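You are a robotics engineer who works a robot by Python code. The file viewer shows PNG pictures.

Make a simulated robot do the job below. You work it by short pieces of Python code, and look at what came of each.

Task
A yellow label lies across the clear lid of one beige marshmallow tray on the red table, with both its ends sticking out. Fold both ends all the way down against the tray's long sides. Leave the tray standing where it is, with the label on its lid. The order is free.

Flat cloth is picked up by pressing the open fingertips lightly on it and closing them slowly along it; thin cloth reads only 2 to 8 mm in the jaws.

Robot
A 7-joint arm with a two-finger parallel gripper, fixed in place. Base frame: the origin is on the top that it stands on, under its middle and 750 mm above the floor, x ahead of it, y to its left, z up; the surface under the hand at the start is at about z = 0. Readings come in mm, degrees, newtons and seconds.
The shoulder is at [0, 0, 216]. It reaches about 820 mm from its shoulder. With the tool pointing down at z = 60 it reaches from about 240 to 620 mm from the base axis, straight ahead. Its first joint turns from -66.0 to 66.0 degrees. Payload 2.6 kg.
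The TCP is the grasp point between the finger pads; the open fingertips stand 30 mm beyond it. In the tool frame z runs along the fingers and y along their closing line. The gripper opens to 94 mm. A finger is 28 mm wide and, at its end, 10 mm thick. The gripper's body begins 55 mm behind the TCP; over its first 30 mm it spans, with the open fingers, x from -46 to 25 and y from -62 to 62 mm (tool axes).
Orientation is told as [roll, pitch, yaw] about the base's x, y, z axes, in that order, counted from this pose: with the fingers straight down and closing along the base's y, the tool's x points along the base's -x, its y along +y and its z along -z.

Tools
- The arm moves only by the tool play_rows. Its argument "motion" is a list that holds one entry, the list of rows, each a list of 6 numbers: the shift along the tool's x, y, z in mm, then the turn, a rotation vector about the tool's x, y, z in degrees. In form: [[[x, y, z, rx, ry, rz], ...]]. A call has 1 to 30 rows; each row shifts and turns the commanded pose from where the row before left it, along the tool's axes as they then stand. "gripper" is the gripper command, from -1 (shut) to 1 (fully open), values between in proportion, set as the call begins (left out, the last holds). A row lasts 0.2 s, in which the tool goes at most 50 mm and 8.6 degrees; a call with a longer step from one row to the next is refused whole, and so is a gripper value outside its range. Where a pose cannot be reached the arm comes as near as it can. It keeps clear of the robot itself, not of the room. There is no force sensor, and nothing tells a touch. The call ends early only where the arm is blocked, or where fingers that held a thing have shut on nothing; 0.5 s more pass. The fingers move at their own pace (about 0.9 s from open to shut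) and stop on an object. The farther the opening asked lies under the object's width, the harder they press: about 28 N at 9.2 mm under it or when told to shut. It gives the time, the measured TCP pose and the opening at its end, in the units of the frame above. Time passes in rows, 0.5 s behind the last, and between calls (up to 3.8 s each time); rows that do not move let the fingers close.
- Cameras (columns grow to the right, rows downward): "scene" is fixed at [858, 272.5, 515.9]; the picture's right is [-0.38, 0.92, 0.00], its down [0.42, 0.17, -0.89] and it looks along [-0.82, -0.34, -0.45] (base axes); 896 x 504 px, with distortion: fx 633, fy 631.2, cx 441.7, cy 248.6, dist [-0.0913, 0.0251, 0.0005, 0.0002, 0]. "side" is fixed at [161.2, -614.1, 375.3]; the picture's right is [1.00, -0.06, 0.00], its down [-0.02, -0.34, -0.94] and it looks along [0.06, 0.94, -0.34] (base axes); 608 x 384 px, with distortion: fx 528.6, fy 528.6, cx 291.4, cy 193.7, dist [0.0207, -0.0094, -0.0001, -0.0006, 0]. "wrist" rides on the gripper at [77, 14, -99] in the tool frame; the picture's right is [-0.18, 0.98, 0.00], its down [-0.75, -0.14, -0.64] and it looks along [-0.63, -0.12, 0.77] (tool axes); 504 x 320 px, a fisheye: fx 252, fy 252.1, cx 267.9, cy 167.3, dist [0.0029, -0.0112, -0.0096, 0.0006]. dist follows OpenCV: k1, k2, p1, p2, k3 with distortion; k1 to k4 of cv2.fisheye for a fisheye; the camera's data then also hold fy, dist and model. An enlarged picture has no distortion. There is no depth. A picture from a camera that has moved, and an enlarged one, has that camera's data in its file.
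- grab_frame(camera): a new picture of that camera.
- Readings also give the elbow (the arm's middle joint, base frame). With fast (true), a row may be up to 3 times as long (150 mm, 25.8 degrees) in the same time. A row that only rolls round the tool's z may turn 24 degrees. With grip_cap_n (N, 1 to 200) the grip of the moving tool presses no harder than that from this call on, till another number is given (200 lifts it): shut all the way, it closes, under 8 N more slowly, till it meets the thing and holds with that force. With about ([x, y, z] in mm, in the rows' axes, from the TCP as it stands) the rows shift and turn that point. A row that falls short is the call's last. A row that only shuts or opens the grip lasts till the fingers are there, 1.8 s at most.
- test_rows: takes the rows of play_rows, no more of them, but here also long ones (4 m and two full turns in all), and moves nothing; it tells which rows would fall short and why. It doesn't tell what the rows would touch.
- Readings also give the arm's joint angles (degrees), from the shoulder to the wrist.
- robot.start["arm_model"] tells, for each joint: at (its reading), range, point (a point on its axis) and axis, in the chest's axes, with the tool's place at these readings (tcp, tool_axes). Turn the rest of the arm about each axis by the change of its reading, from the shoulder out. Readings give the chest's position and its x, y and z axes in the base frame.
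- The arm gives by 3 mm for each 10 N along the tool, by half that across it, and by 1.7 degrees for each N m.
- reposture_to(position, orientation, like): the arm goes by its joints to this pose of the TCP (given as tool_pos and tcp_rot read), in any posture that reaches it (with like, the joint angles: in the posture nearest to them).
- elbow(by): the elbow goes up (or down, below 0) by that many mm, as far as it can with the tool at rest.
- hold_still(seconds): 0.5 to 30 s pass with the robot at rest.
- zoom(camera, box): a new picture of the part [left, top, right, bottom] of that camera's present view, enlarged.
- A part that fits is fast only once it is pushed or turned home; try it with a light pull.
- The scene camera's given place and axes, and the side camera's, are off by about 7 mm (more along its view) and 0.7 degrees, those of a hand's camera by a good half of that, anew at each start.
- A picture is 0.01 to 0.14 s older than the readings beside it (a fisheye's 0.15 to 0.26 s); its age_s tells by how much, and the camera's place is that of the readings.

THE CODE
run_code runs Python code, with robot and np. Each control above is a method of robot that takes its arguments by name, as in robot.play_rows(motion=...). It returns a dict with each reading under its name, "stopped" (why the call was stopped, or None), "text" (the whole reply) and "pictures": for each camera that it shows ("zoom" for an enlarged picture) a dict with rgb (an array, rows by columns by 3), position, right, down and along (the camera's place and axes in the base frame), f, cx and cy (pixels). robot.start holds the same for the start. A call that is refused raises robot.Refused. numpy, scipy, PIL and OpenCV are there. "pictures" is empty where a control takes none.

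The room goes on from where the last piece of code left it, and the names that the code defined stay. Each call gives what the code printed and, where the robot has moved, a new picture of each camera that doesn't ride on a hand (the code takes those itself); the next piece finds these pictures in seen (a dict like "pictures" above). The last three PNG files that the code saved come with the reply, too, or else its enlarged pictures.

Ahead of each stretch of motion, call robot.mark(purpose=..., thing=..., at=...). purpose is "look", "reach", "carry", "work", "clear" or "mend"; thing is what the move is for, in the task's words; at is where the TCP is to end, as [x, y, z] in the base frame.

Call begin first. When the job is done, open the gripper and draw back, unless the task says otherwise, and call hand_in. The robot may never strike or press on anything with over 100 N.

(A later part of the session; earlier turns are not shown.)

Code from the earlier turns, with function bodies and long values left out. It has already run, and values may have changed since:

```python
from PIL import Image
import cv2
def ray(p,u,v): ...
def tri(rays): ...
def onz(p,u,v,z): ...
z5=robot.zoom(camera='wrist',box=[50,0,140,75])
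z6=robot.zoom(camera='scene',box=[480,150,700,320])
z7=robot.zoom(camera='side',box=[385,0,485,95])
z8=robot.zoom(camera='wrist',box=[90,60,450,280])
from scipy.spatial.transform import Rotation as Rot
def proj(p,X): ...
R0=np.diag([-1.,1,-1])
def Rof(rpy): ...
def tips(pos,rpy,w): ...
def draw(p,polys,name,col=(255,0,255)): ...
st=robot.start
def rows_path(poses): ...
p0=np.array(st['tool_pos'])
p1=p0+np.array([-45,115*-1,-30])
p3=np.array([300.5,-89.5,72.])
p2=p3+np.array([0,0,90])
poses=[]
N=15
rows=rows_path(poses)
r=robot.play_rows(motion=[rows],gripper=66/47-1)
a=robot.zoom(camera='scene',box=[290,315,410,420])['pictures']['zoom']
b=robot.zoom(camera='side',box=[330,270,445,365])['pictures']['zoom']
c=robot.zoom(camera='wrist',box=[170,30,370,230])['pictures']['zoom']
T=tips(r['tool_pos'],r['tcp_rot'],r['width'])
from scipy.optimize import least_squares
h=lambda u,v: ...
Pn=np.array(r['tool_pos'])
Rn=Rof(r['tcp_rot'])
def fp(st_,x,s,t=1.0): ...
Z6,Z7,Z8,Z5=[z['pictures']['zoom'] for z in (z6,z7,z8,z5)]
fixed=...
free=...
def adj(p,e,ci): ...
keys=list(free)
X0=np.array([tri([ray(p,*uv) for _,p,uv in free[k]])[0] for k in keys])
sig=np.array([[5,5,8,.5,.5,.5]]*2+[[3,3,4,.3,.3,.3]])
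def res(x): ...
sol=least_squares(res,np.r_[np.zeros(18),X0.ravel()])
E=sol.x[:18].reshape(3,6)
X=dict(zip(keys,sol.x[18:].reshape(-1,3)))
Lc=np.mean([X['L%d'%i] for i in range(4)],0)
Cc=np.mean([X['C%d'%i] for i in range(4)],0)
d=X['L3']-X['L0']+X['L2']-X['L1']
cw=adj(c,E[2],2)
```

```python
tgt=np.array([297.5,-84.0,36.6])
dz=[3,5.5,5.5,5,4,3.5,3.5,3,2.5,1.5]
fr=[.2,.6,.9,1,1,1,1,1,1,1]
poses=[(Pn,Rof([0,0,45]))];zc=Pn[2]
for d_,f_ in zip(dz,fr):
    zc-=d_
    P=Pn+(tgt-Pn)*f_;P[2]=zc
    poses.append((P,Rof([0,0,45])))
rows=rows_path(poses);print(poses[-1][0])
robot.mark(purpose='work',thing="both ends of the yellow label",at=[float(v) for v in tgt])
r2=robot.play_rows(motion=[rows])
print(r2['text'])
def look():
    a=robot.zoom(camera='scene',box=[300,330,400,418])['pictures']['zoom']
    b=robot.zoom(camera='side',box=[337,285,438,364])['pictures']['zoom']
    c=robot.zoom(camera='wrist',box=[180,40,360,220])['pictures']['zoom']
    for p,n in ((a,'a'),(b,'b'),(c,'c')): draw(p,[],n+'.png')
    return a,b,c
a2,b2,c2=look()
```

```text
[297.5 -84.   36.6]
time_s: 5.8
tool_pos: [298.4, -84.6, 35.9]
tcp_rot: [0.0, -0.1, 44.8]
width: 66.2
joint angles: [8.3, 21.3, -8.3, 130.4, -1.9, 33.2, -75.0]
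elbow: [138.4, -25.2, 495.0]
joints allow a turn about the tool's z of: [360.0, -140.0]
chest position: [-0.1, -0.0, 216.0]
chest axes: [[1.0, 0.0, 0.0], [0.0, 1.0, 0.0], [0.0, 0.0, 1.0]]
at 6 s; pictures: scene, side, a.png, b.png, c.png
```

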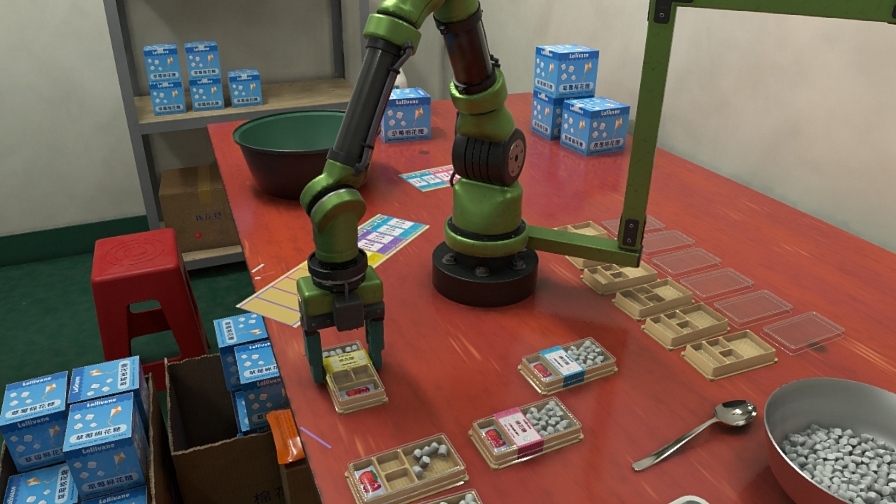

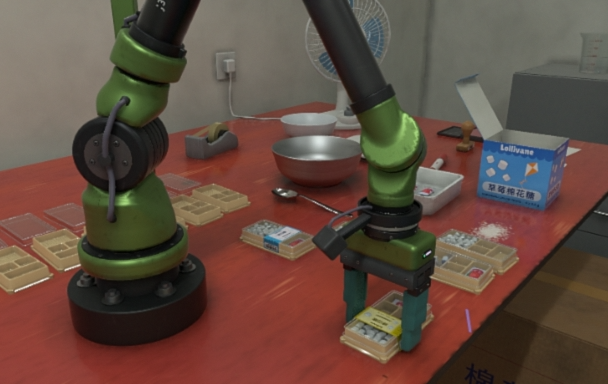

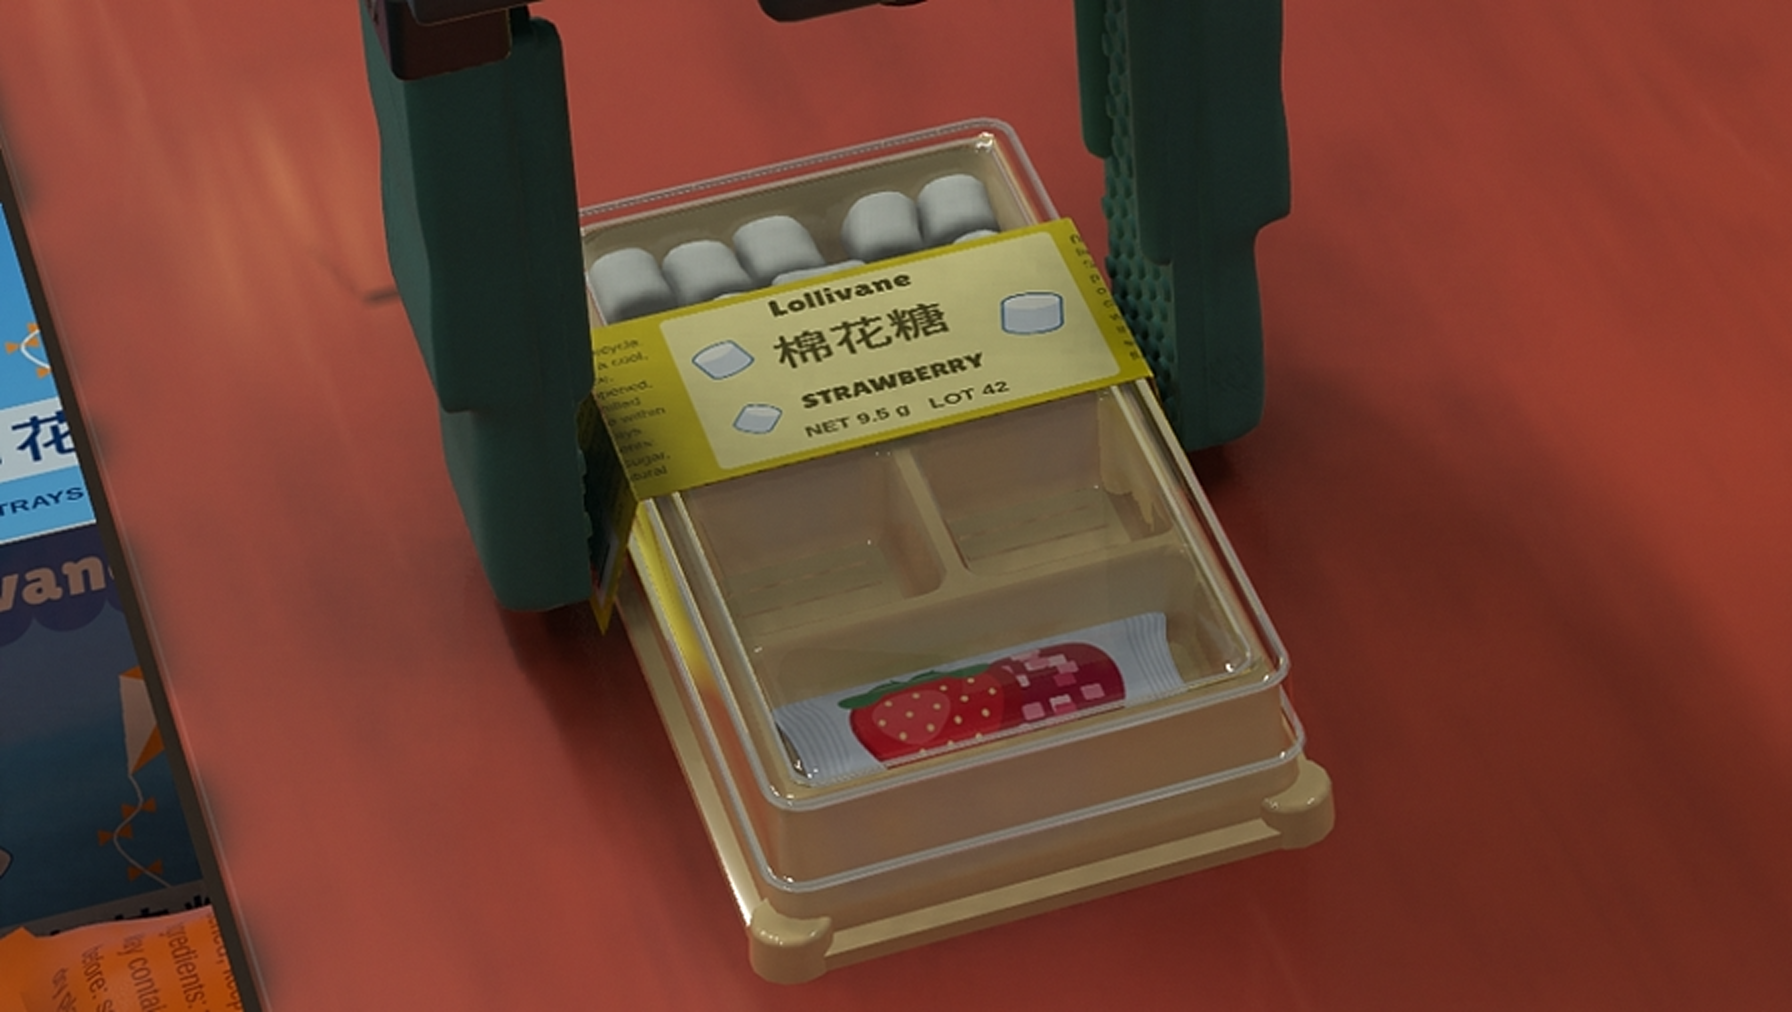

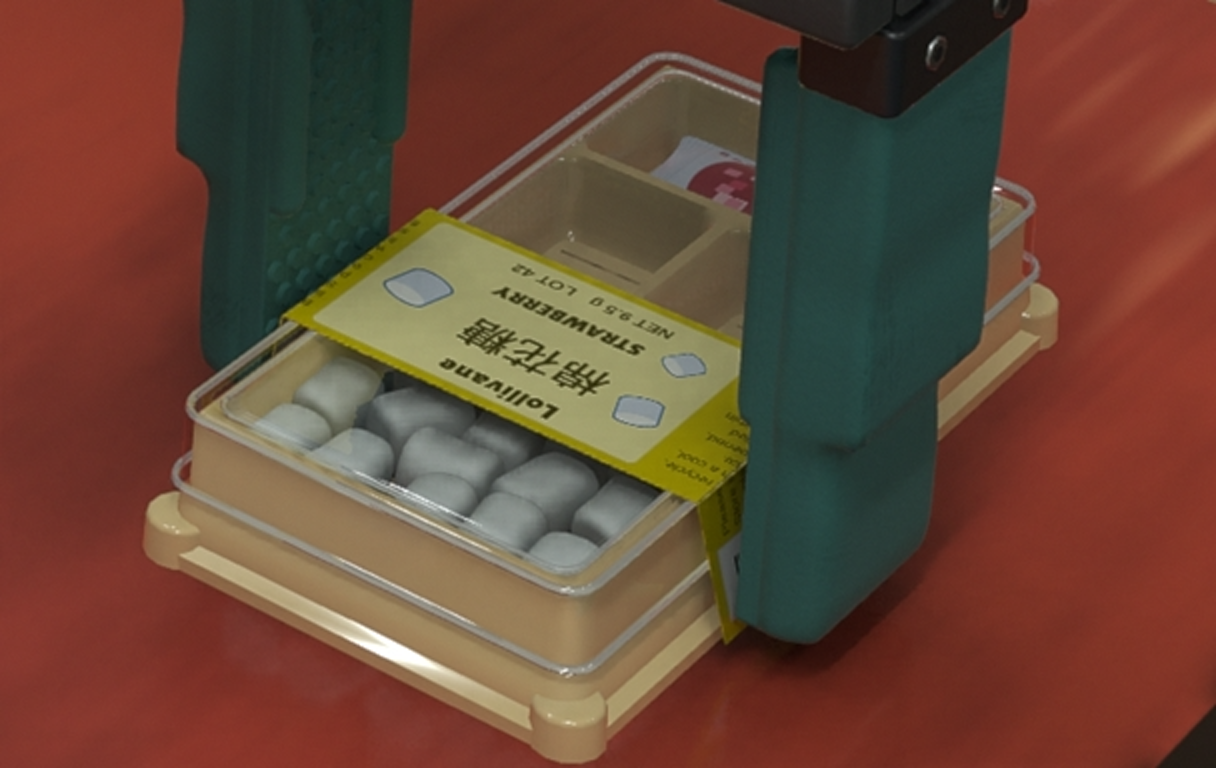

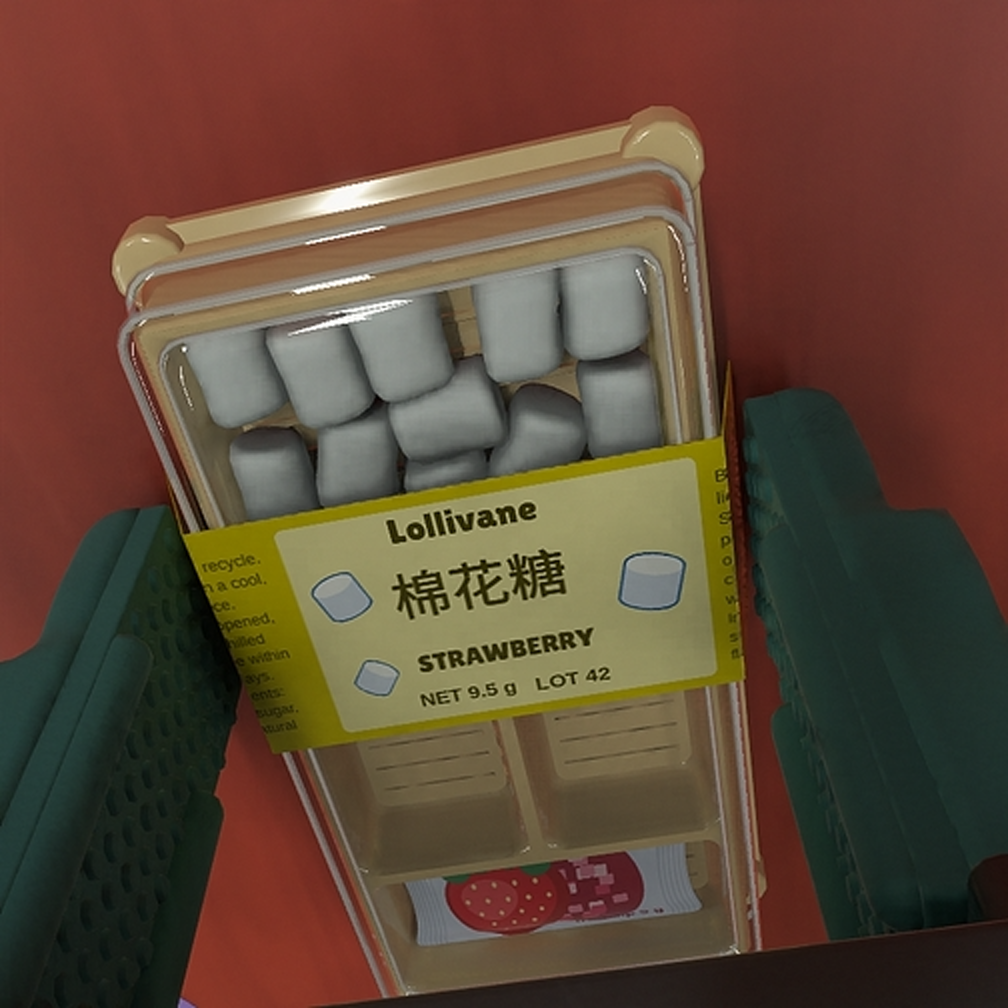

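```python
robot.mark(purpose='work',thing="both ends of the yellow label, against the tray's long sides",at=[297.8,-84.0,35.9])
r3=robot.play_rows(motion=[[[0,0.8,0,0,0,0]]+[[0,0,0,0,0,0]]*7],gripper=-1,grip_cap_n=6)
print(r3['text'])
a3,b3,c3=look()
```

```text
time_s: 8.2
tool_pos: [298.5, -83.1, 34.6]
tcp_rot: [0.1, -0.1, 45.1]
width: 58.5
joint angles: [8.2, 21.1, -8.3, 130.5, -2.1, 33.3, -75.1]
elbow: [134.5, -23.6, 493.1]
joints allow a turn about the tool's z of: [360.0, -140.0]
chest position: [-0.1, -0.0, 216.0]
chest axes: [[1.0, 0.0, 0.0], [0.0, 1.0, 0.0], [0.0, 0.0, 1.0]]
at 8 s; pictures: scene, side, a.png, b.png, c.png
```

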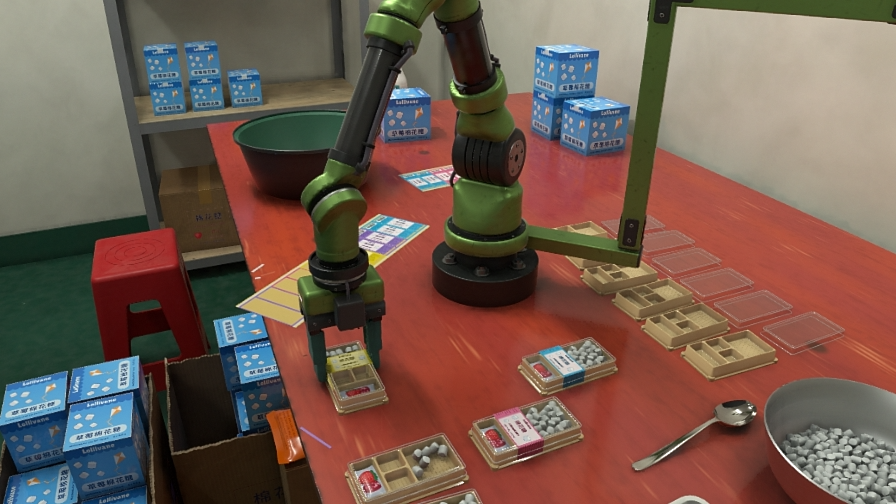

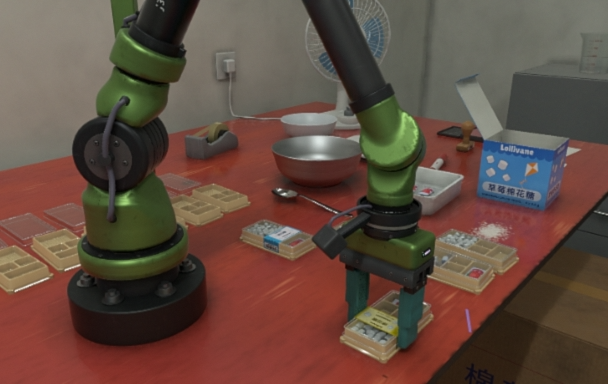

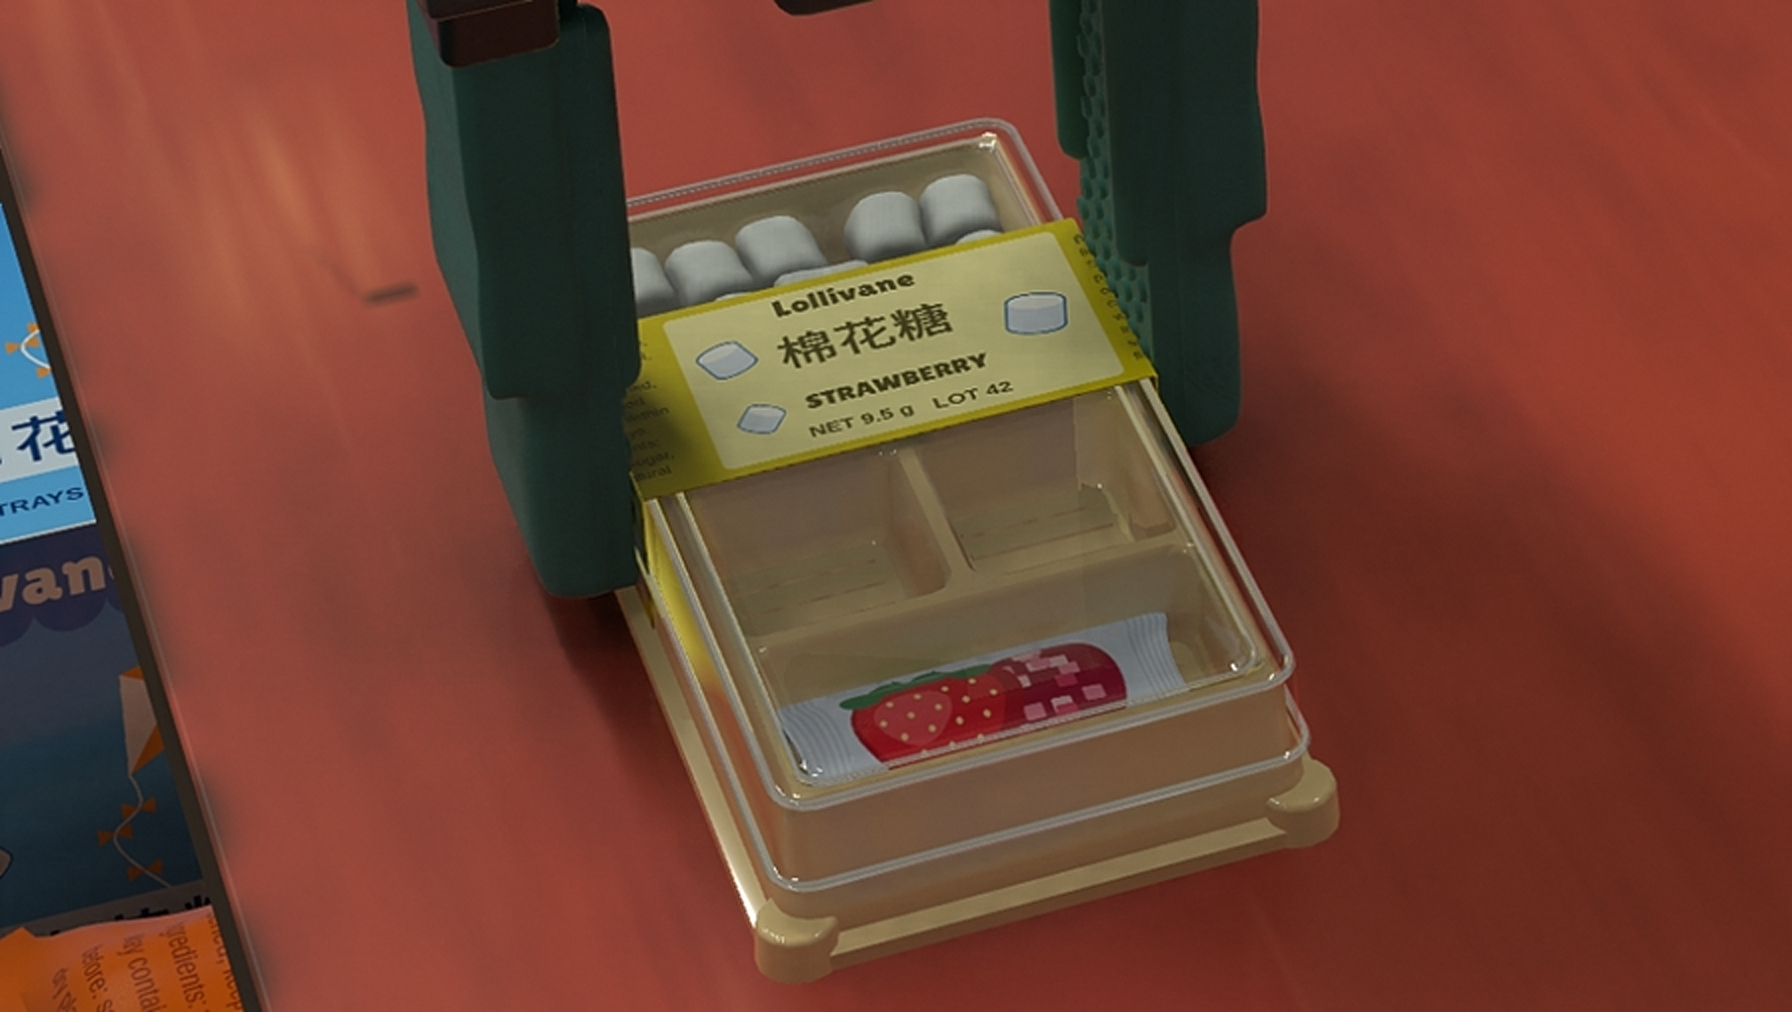

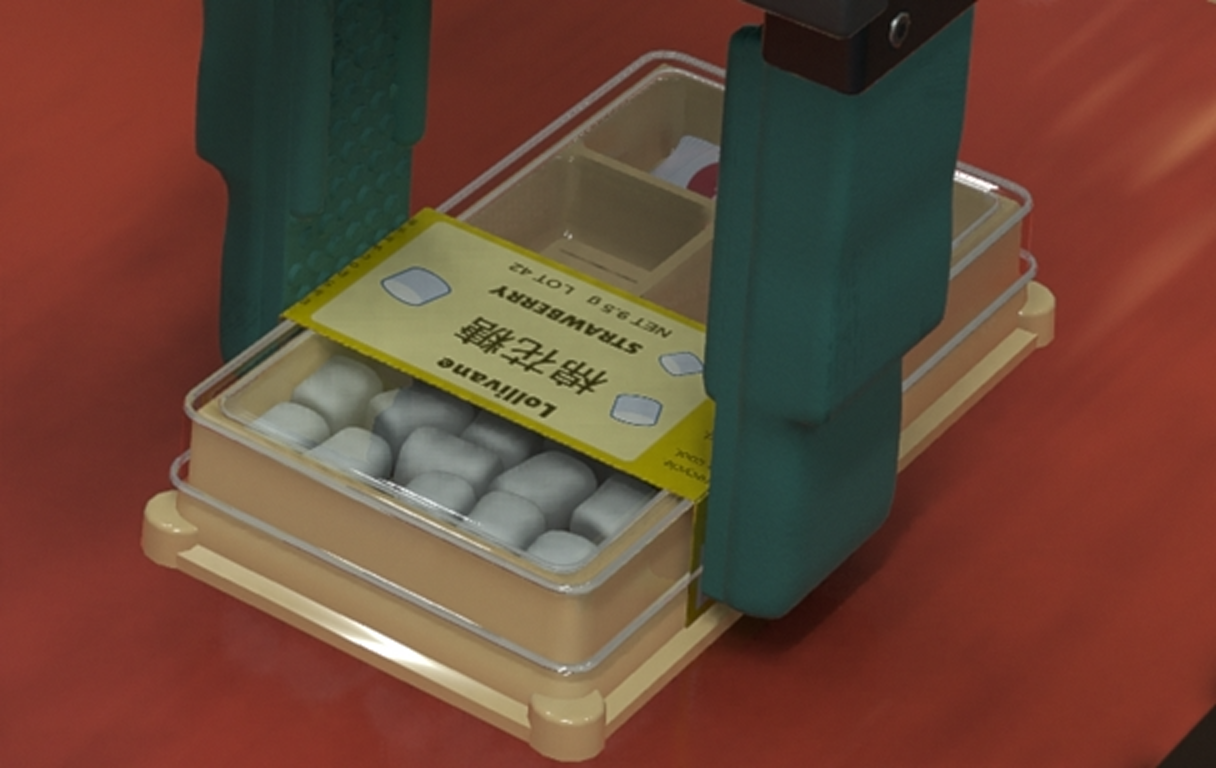

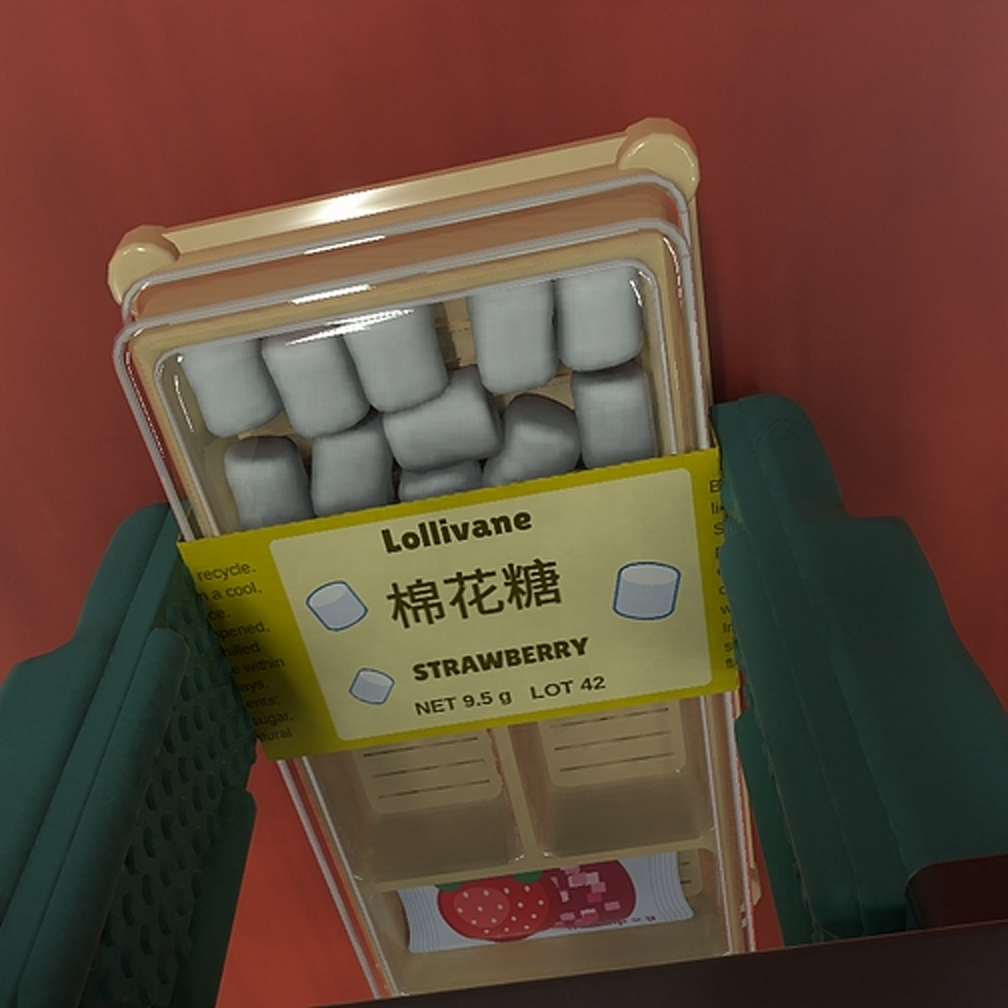

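```python
robot.mark(purpose='clear',thing="marshmallow tray with the folded yellow label",at=[298.0,-83.5,165.0])
r4=robot.play_rows(motion=[[[0,0,0,0,0,0]]],gripper=1,grip_cap_n=200)
print(r4['text'])
a4,b4,c4=look()
```

```text
time_s: 8.9
tool_pos: [298.4, -83.1, 34.5]
tcp_rot: [0.2, -0.1, 45.1]
width: 94.1
joint angles: [8.2, 21.1, -8.3, 130.5, -2.1, 33.3, -75.1]
elbow: [134.5, -23.6, 493.1]
joints allow a turn about the tool's z of: [360.0, -140.0]
chest position: [-0.1, -0.0, 216.0]
chest axes: [[1.0, 0.0, 0.0], [0.0, 1.0, 0.0], [0.0, 0.0, 1.0]]
at 9 s; pictures: scene, side, a.png, b.png, c.png
```

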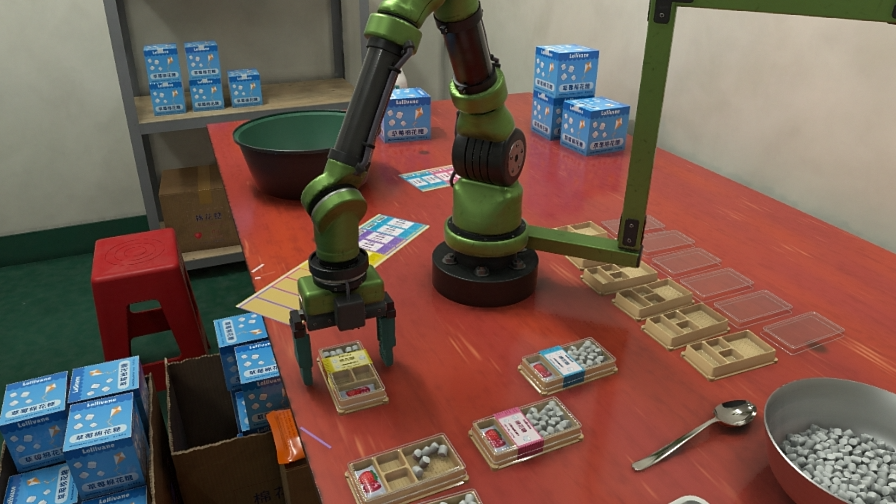

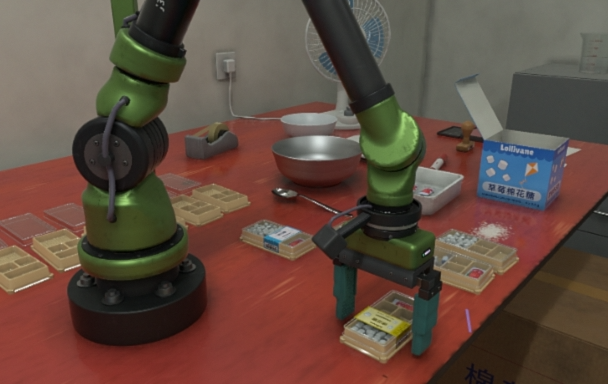

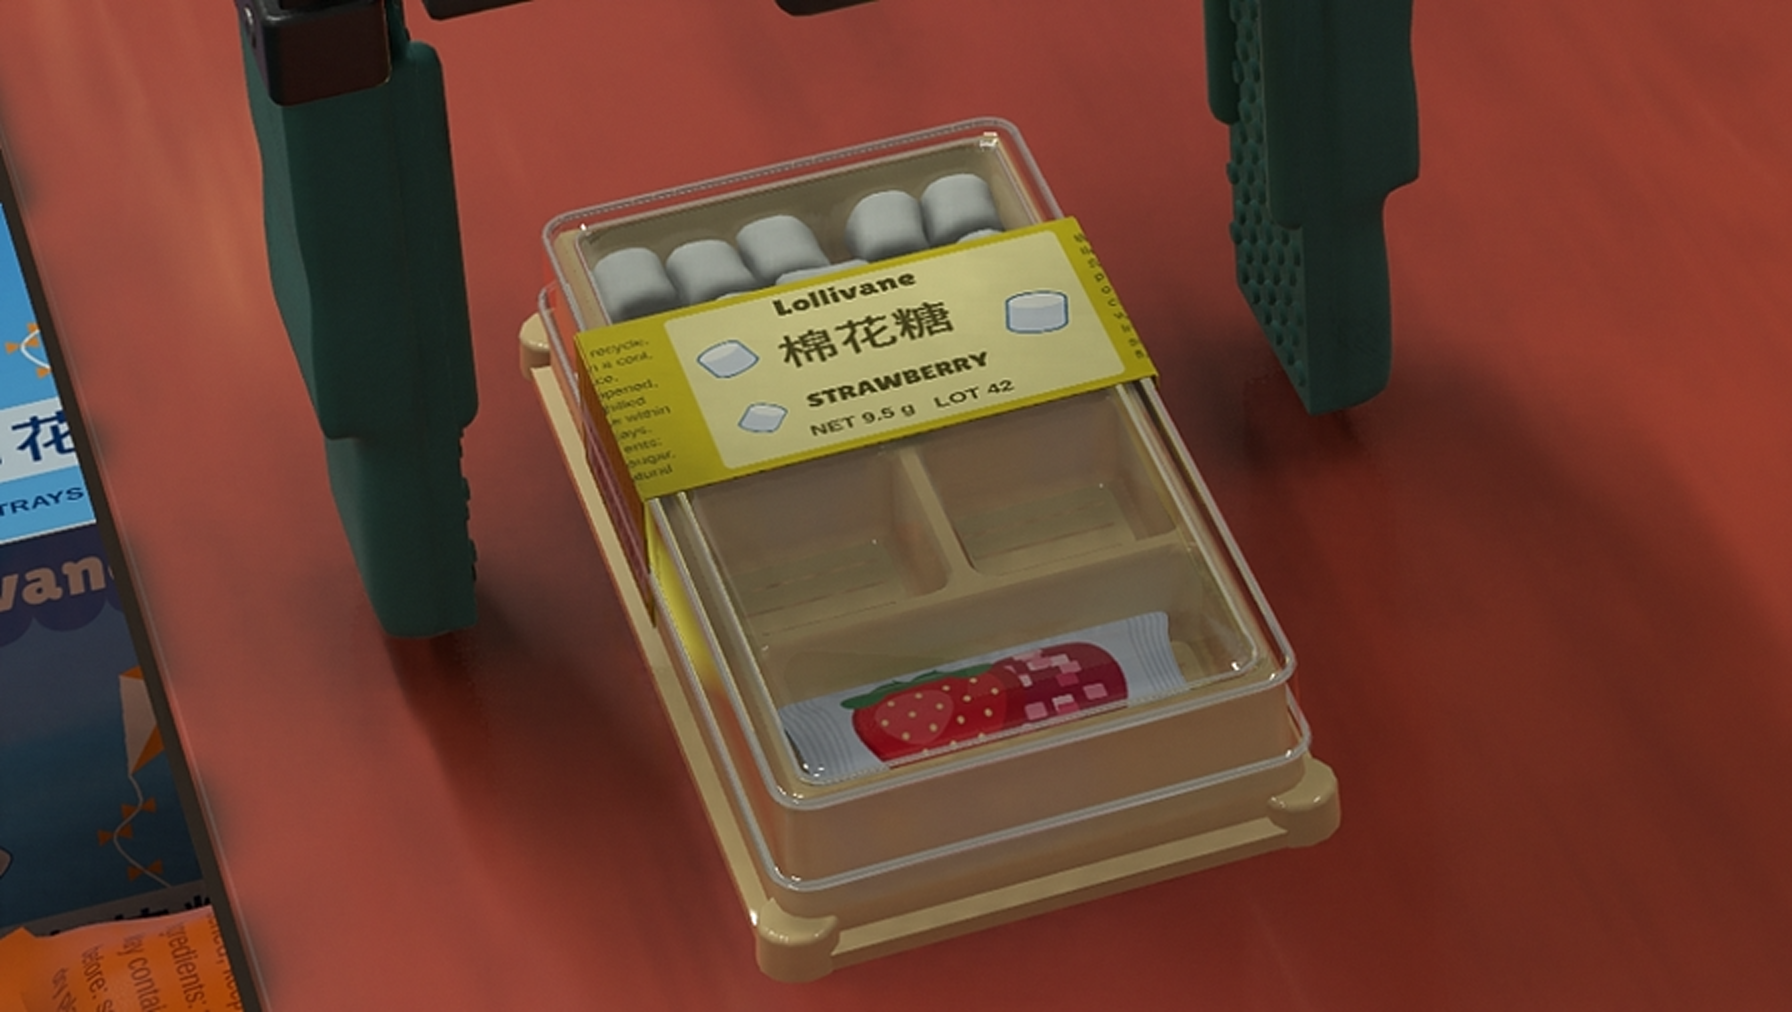

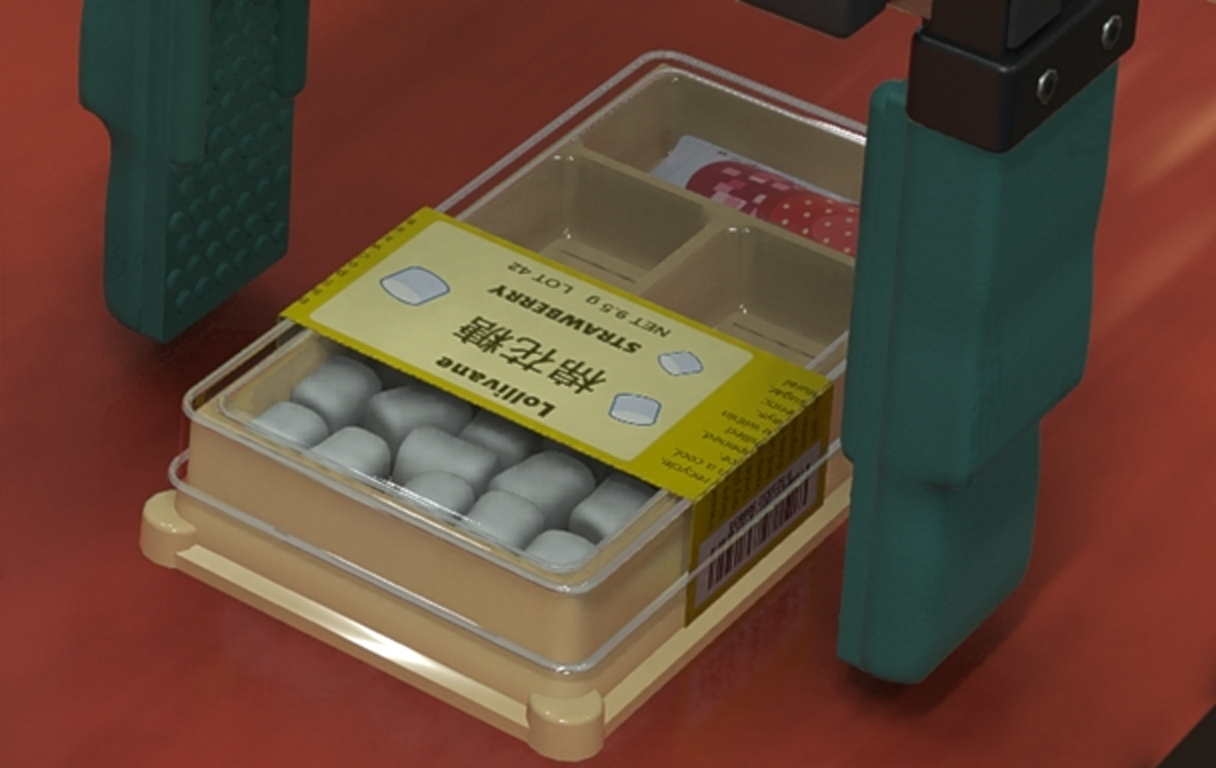

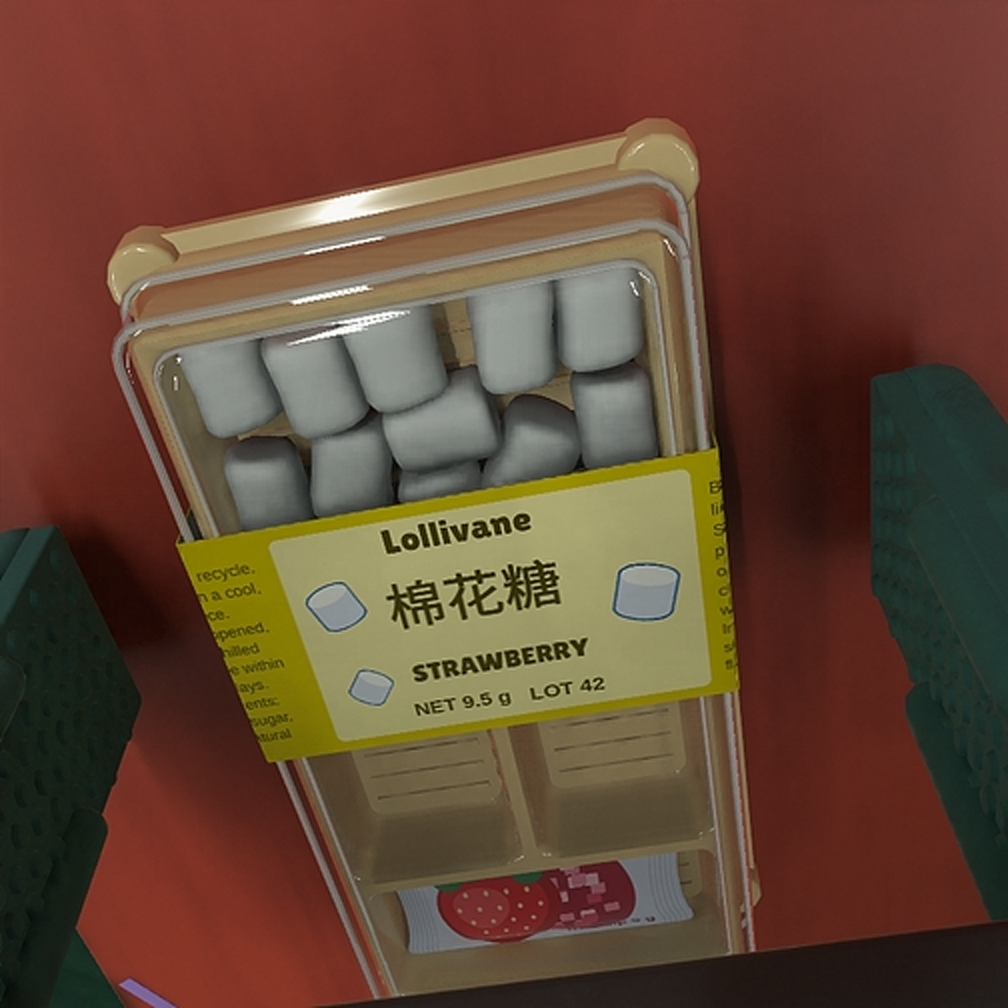

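```python
robot.mark(purpose='clear',thing="marshmallow tray with the folded yellow label",at=[298.0,-83.5,165.0])
r5=robot.play_rows(motion=[[[0,0,-d,0,0,0] for d in (7,16,26,30,27,17,7)]])
print(r5['text'])
a5=robot.zoom(camera='scene',box=[300,330,400,418])['pictures']['zoom']
b5=robot.zoom(camera='side',box=[337,285,438,364])['pictures']['zoom']
c5=robot.zoom(camera='wrist',box=[210,15,320,125])['pictures']['zoom']
for p,n in ((a5,'a'),(b5,'b'),(c5,'c')): draw(p,[],n+'.png')
```

```text
time_s: 10.7
tool_pos: [297.7, -83.3, 166.7]
tcp_rot: [0.1, -0.1, 45.1]
width: 94.1
joint angles: [6.1, 2.6, -9.8, 123.2, -16.5, 63.5, -78.5]
elbow: [40.0, -7.7, 523.5]
joints allow a turn about the tool's z of: [250.0, -90.0]
chest position: [-0.1, -0.0, 216.0]
chest axes: [[1.0, 0.0, 0.0], [0.0, 1.0, 0.0], [0.0, 0.0, 1.0]]
at 11 s; pictures: scene, side, a.png, b.png, c.png
```

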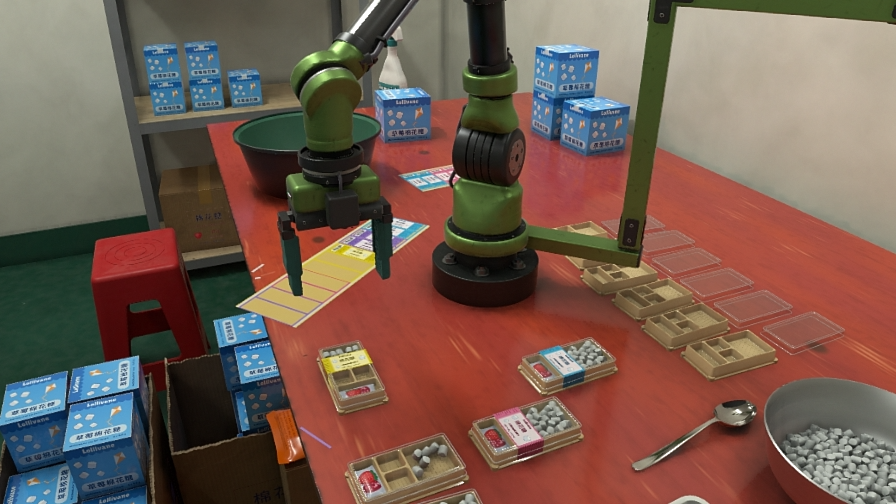

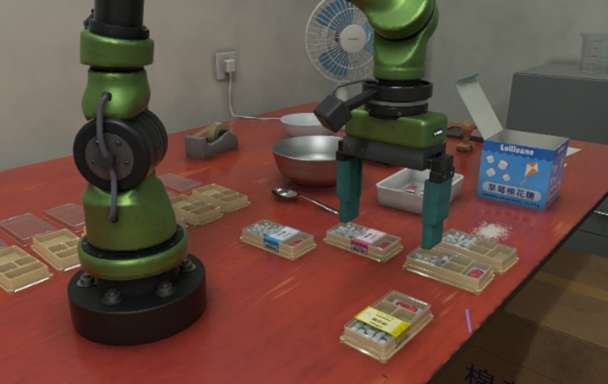

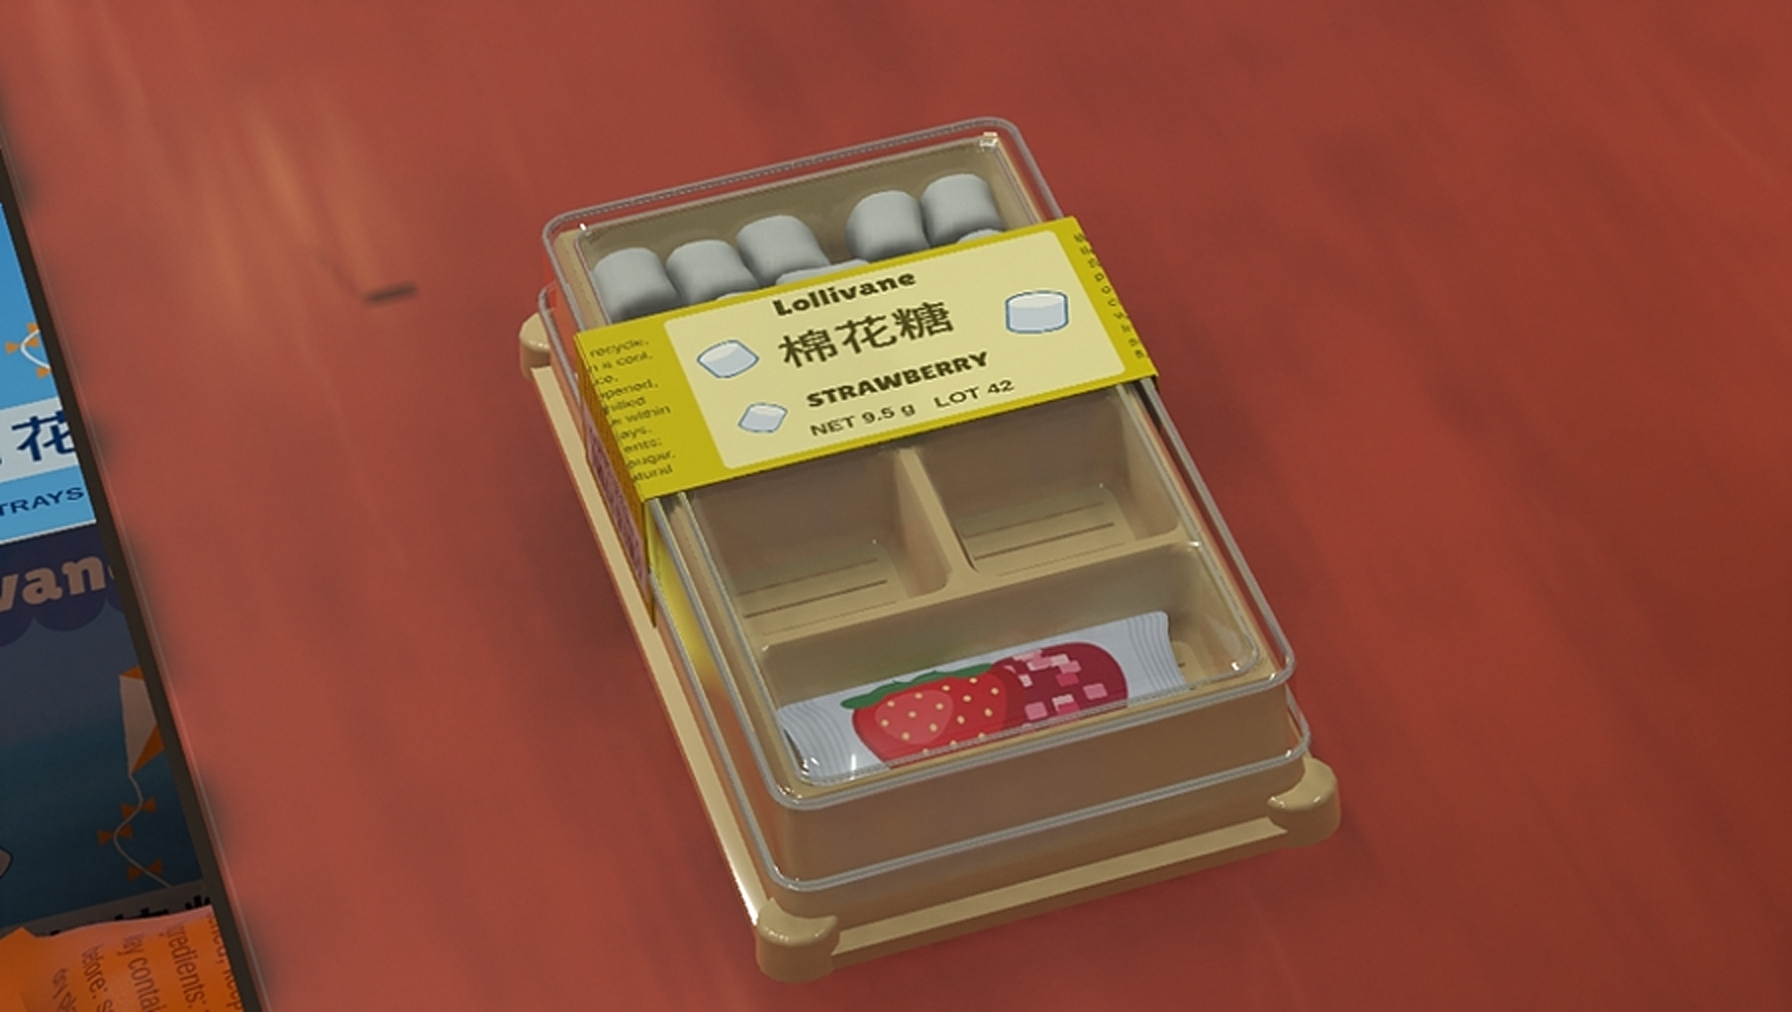

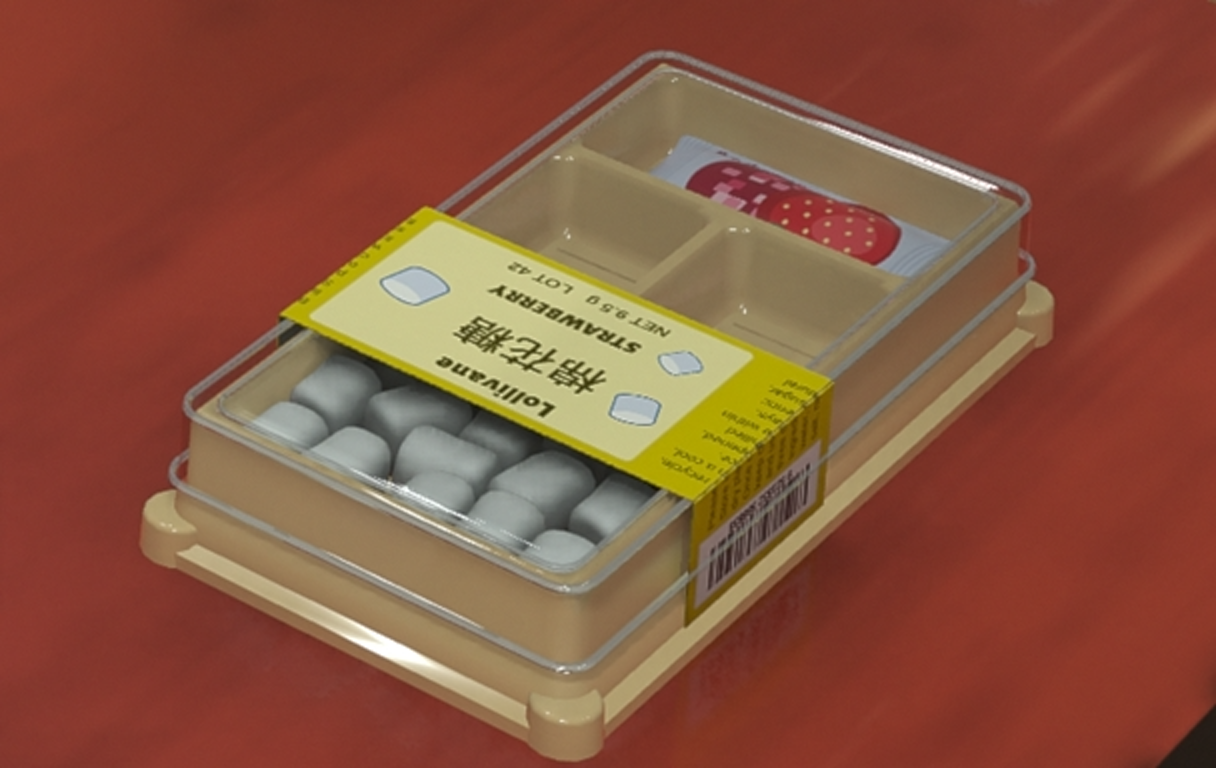

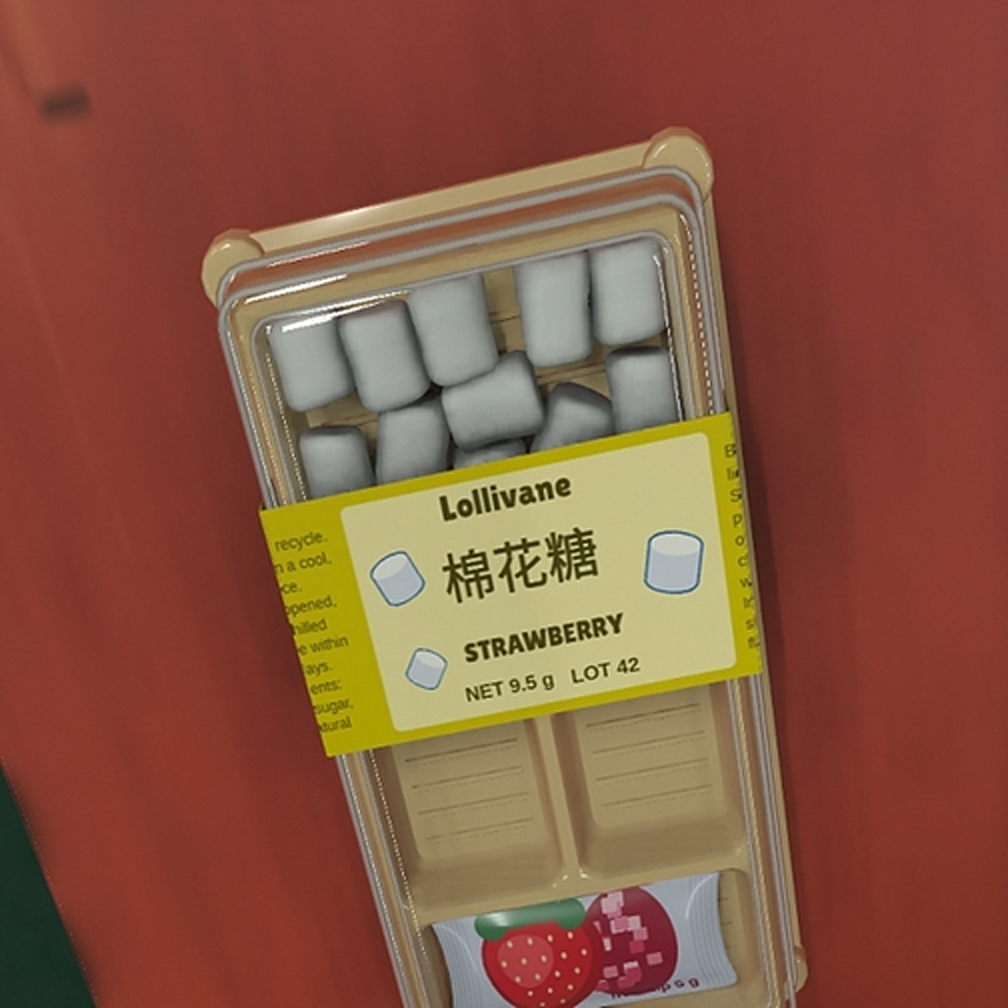

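Request:
hand_in()

```text
Handed in.
```

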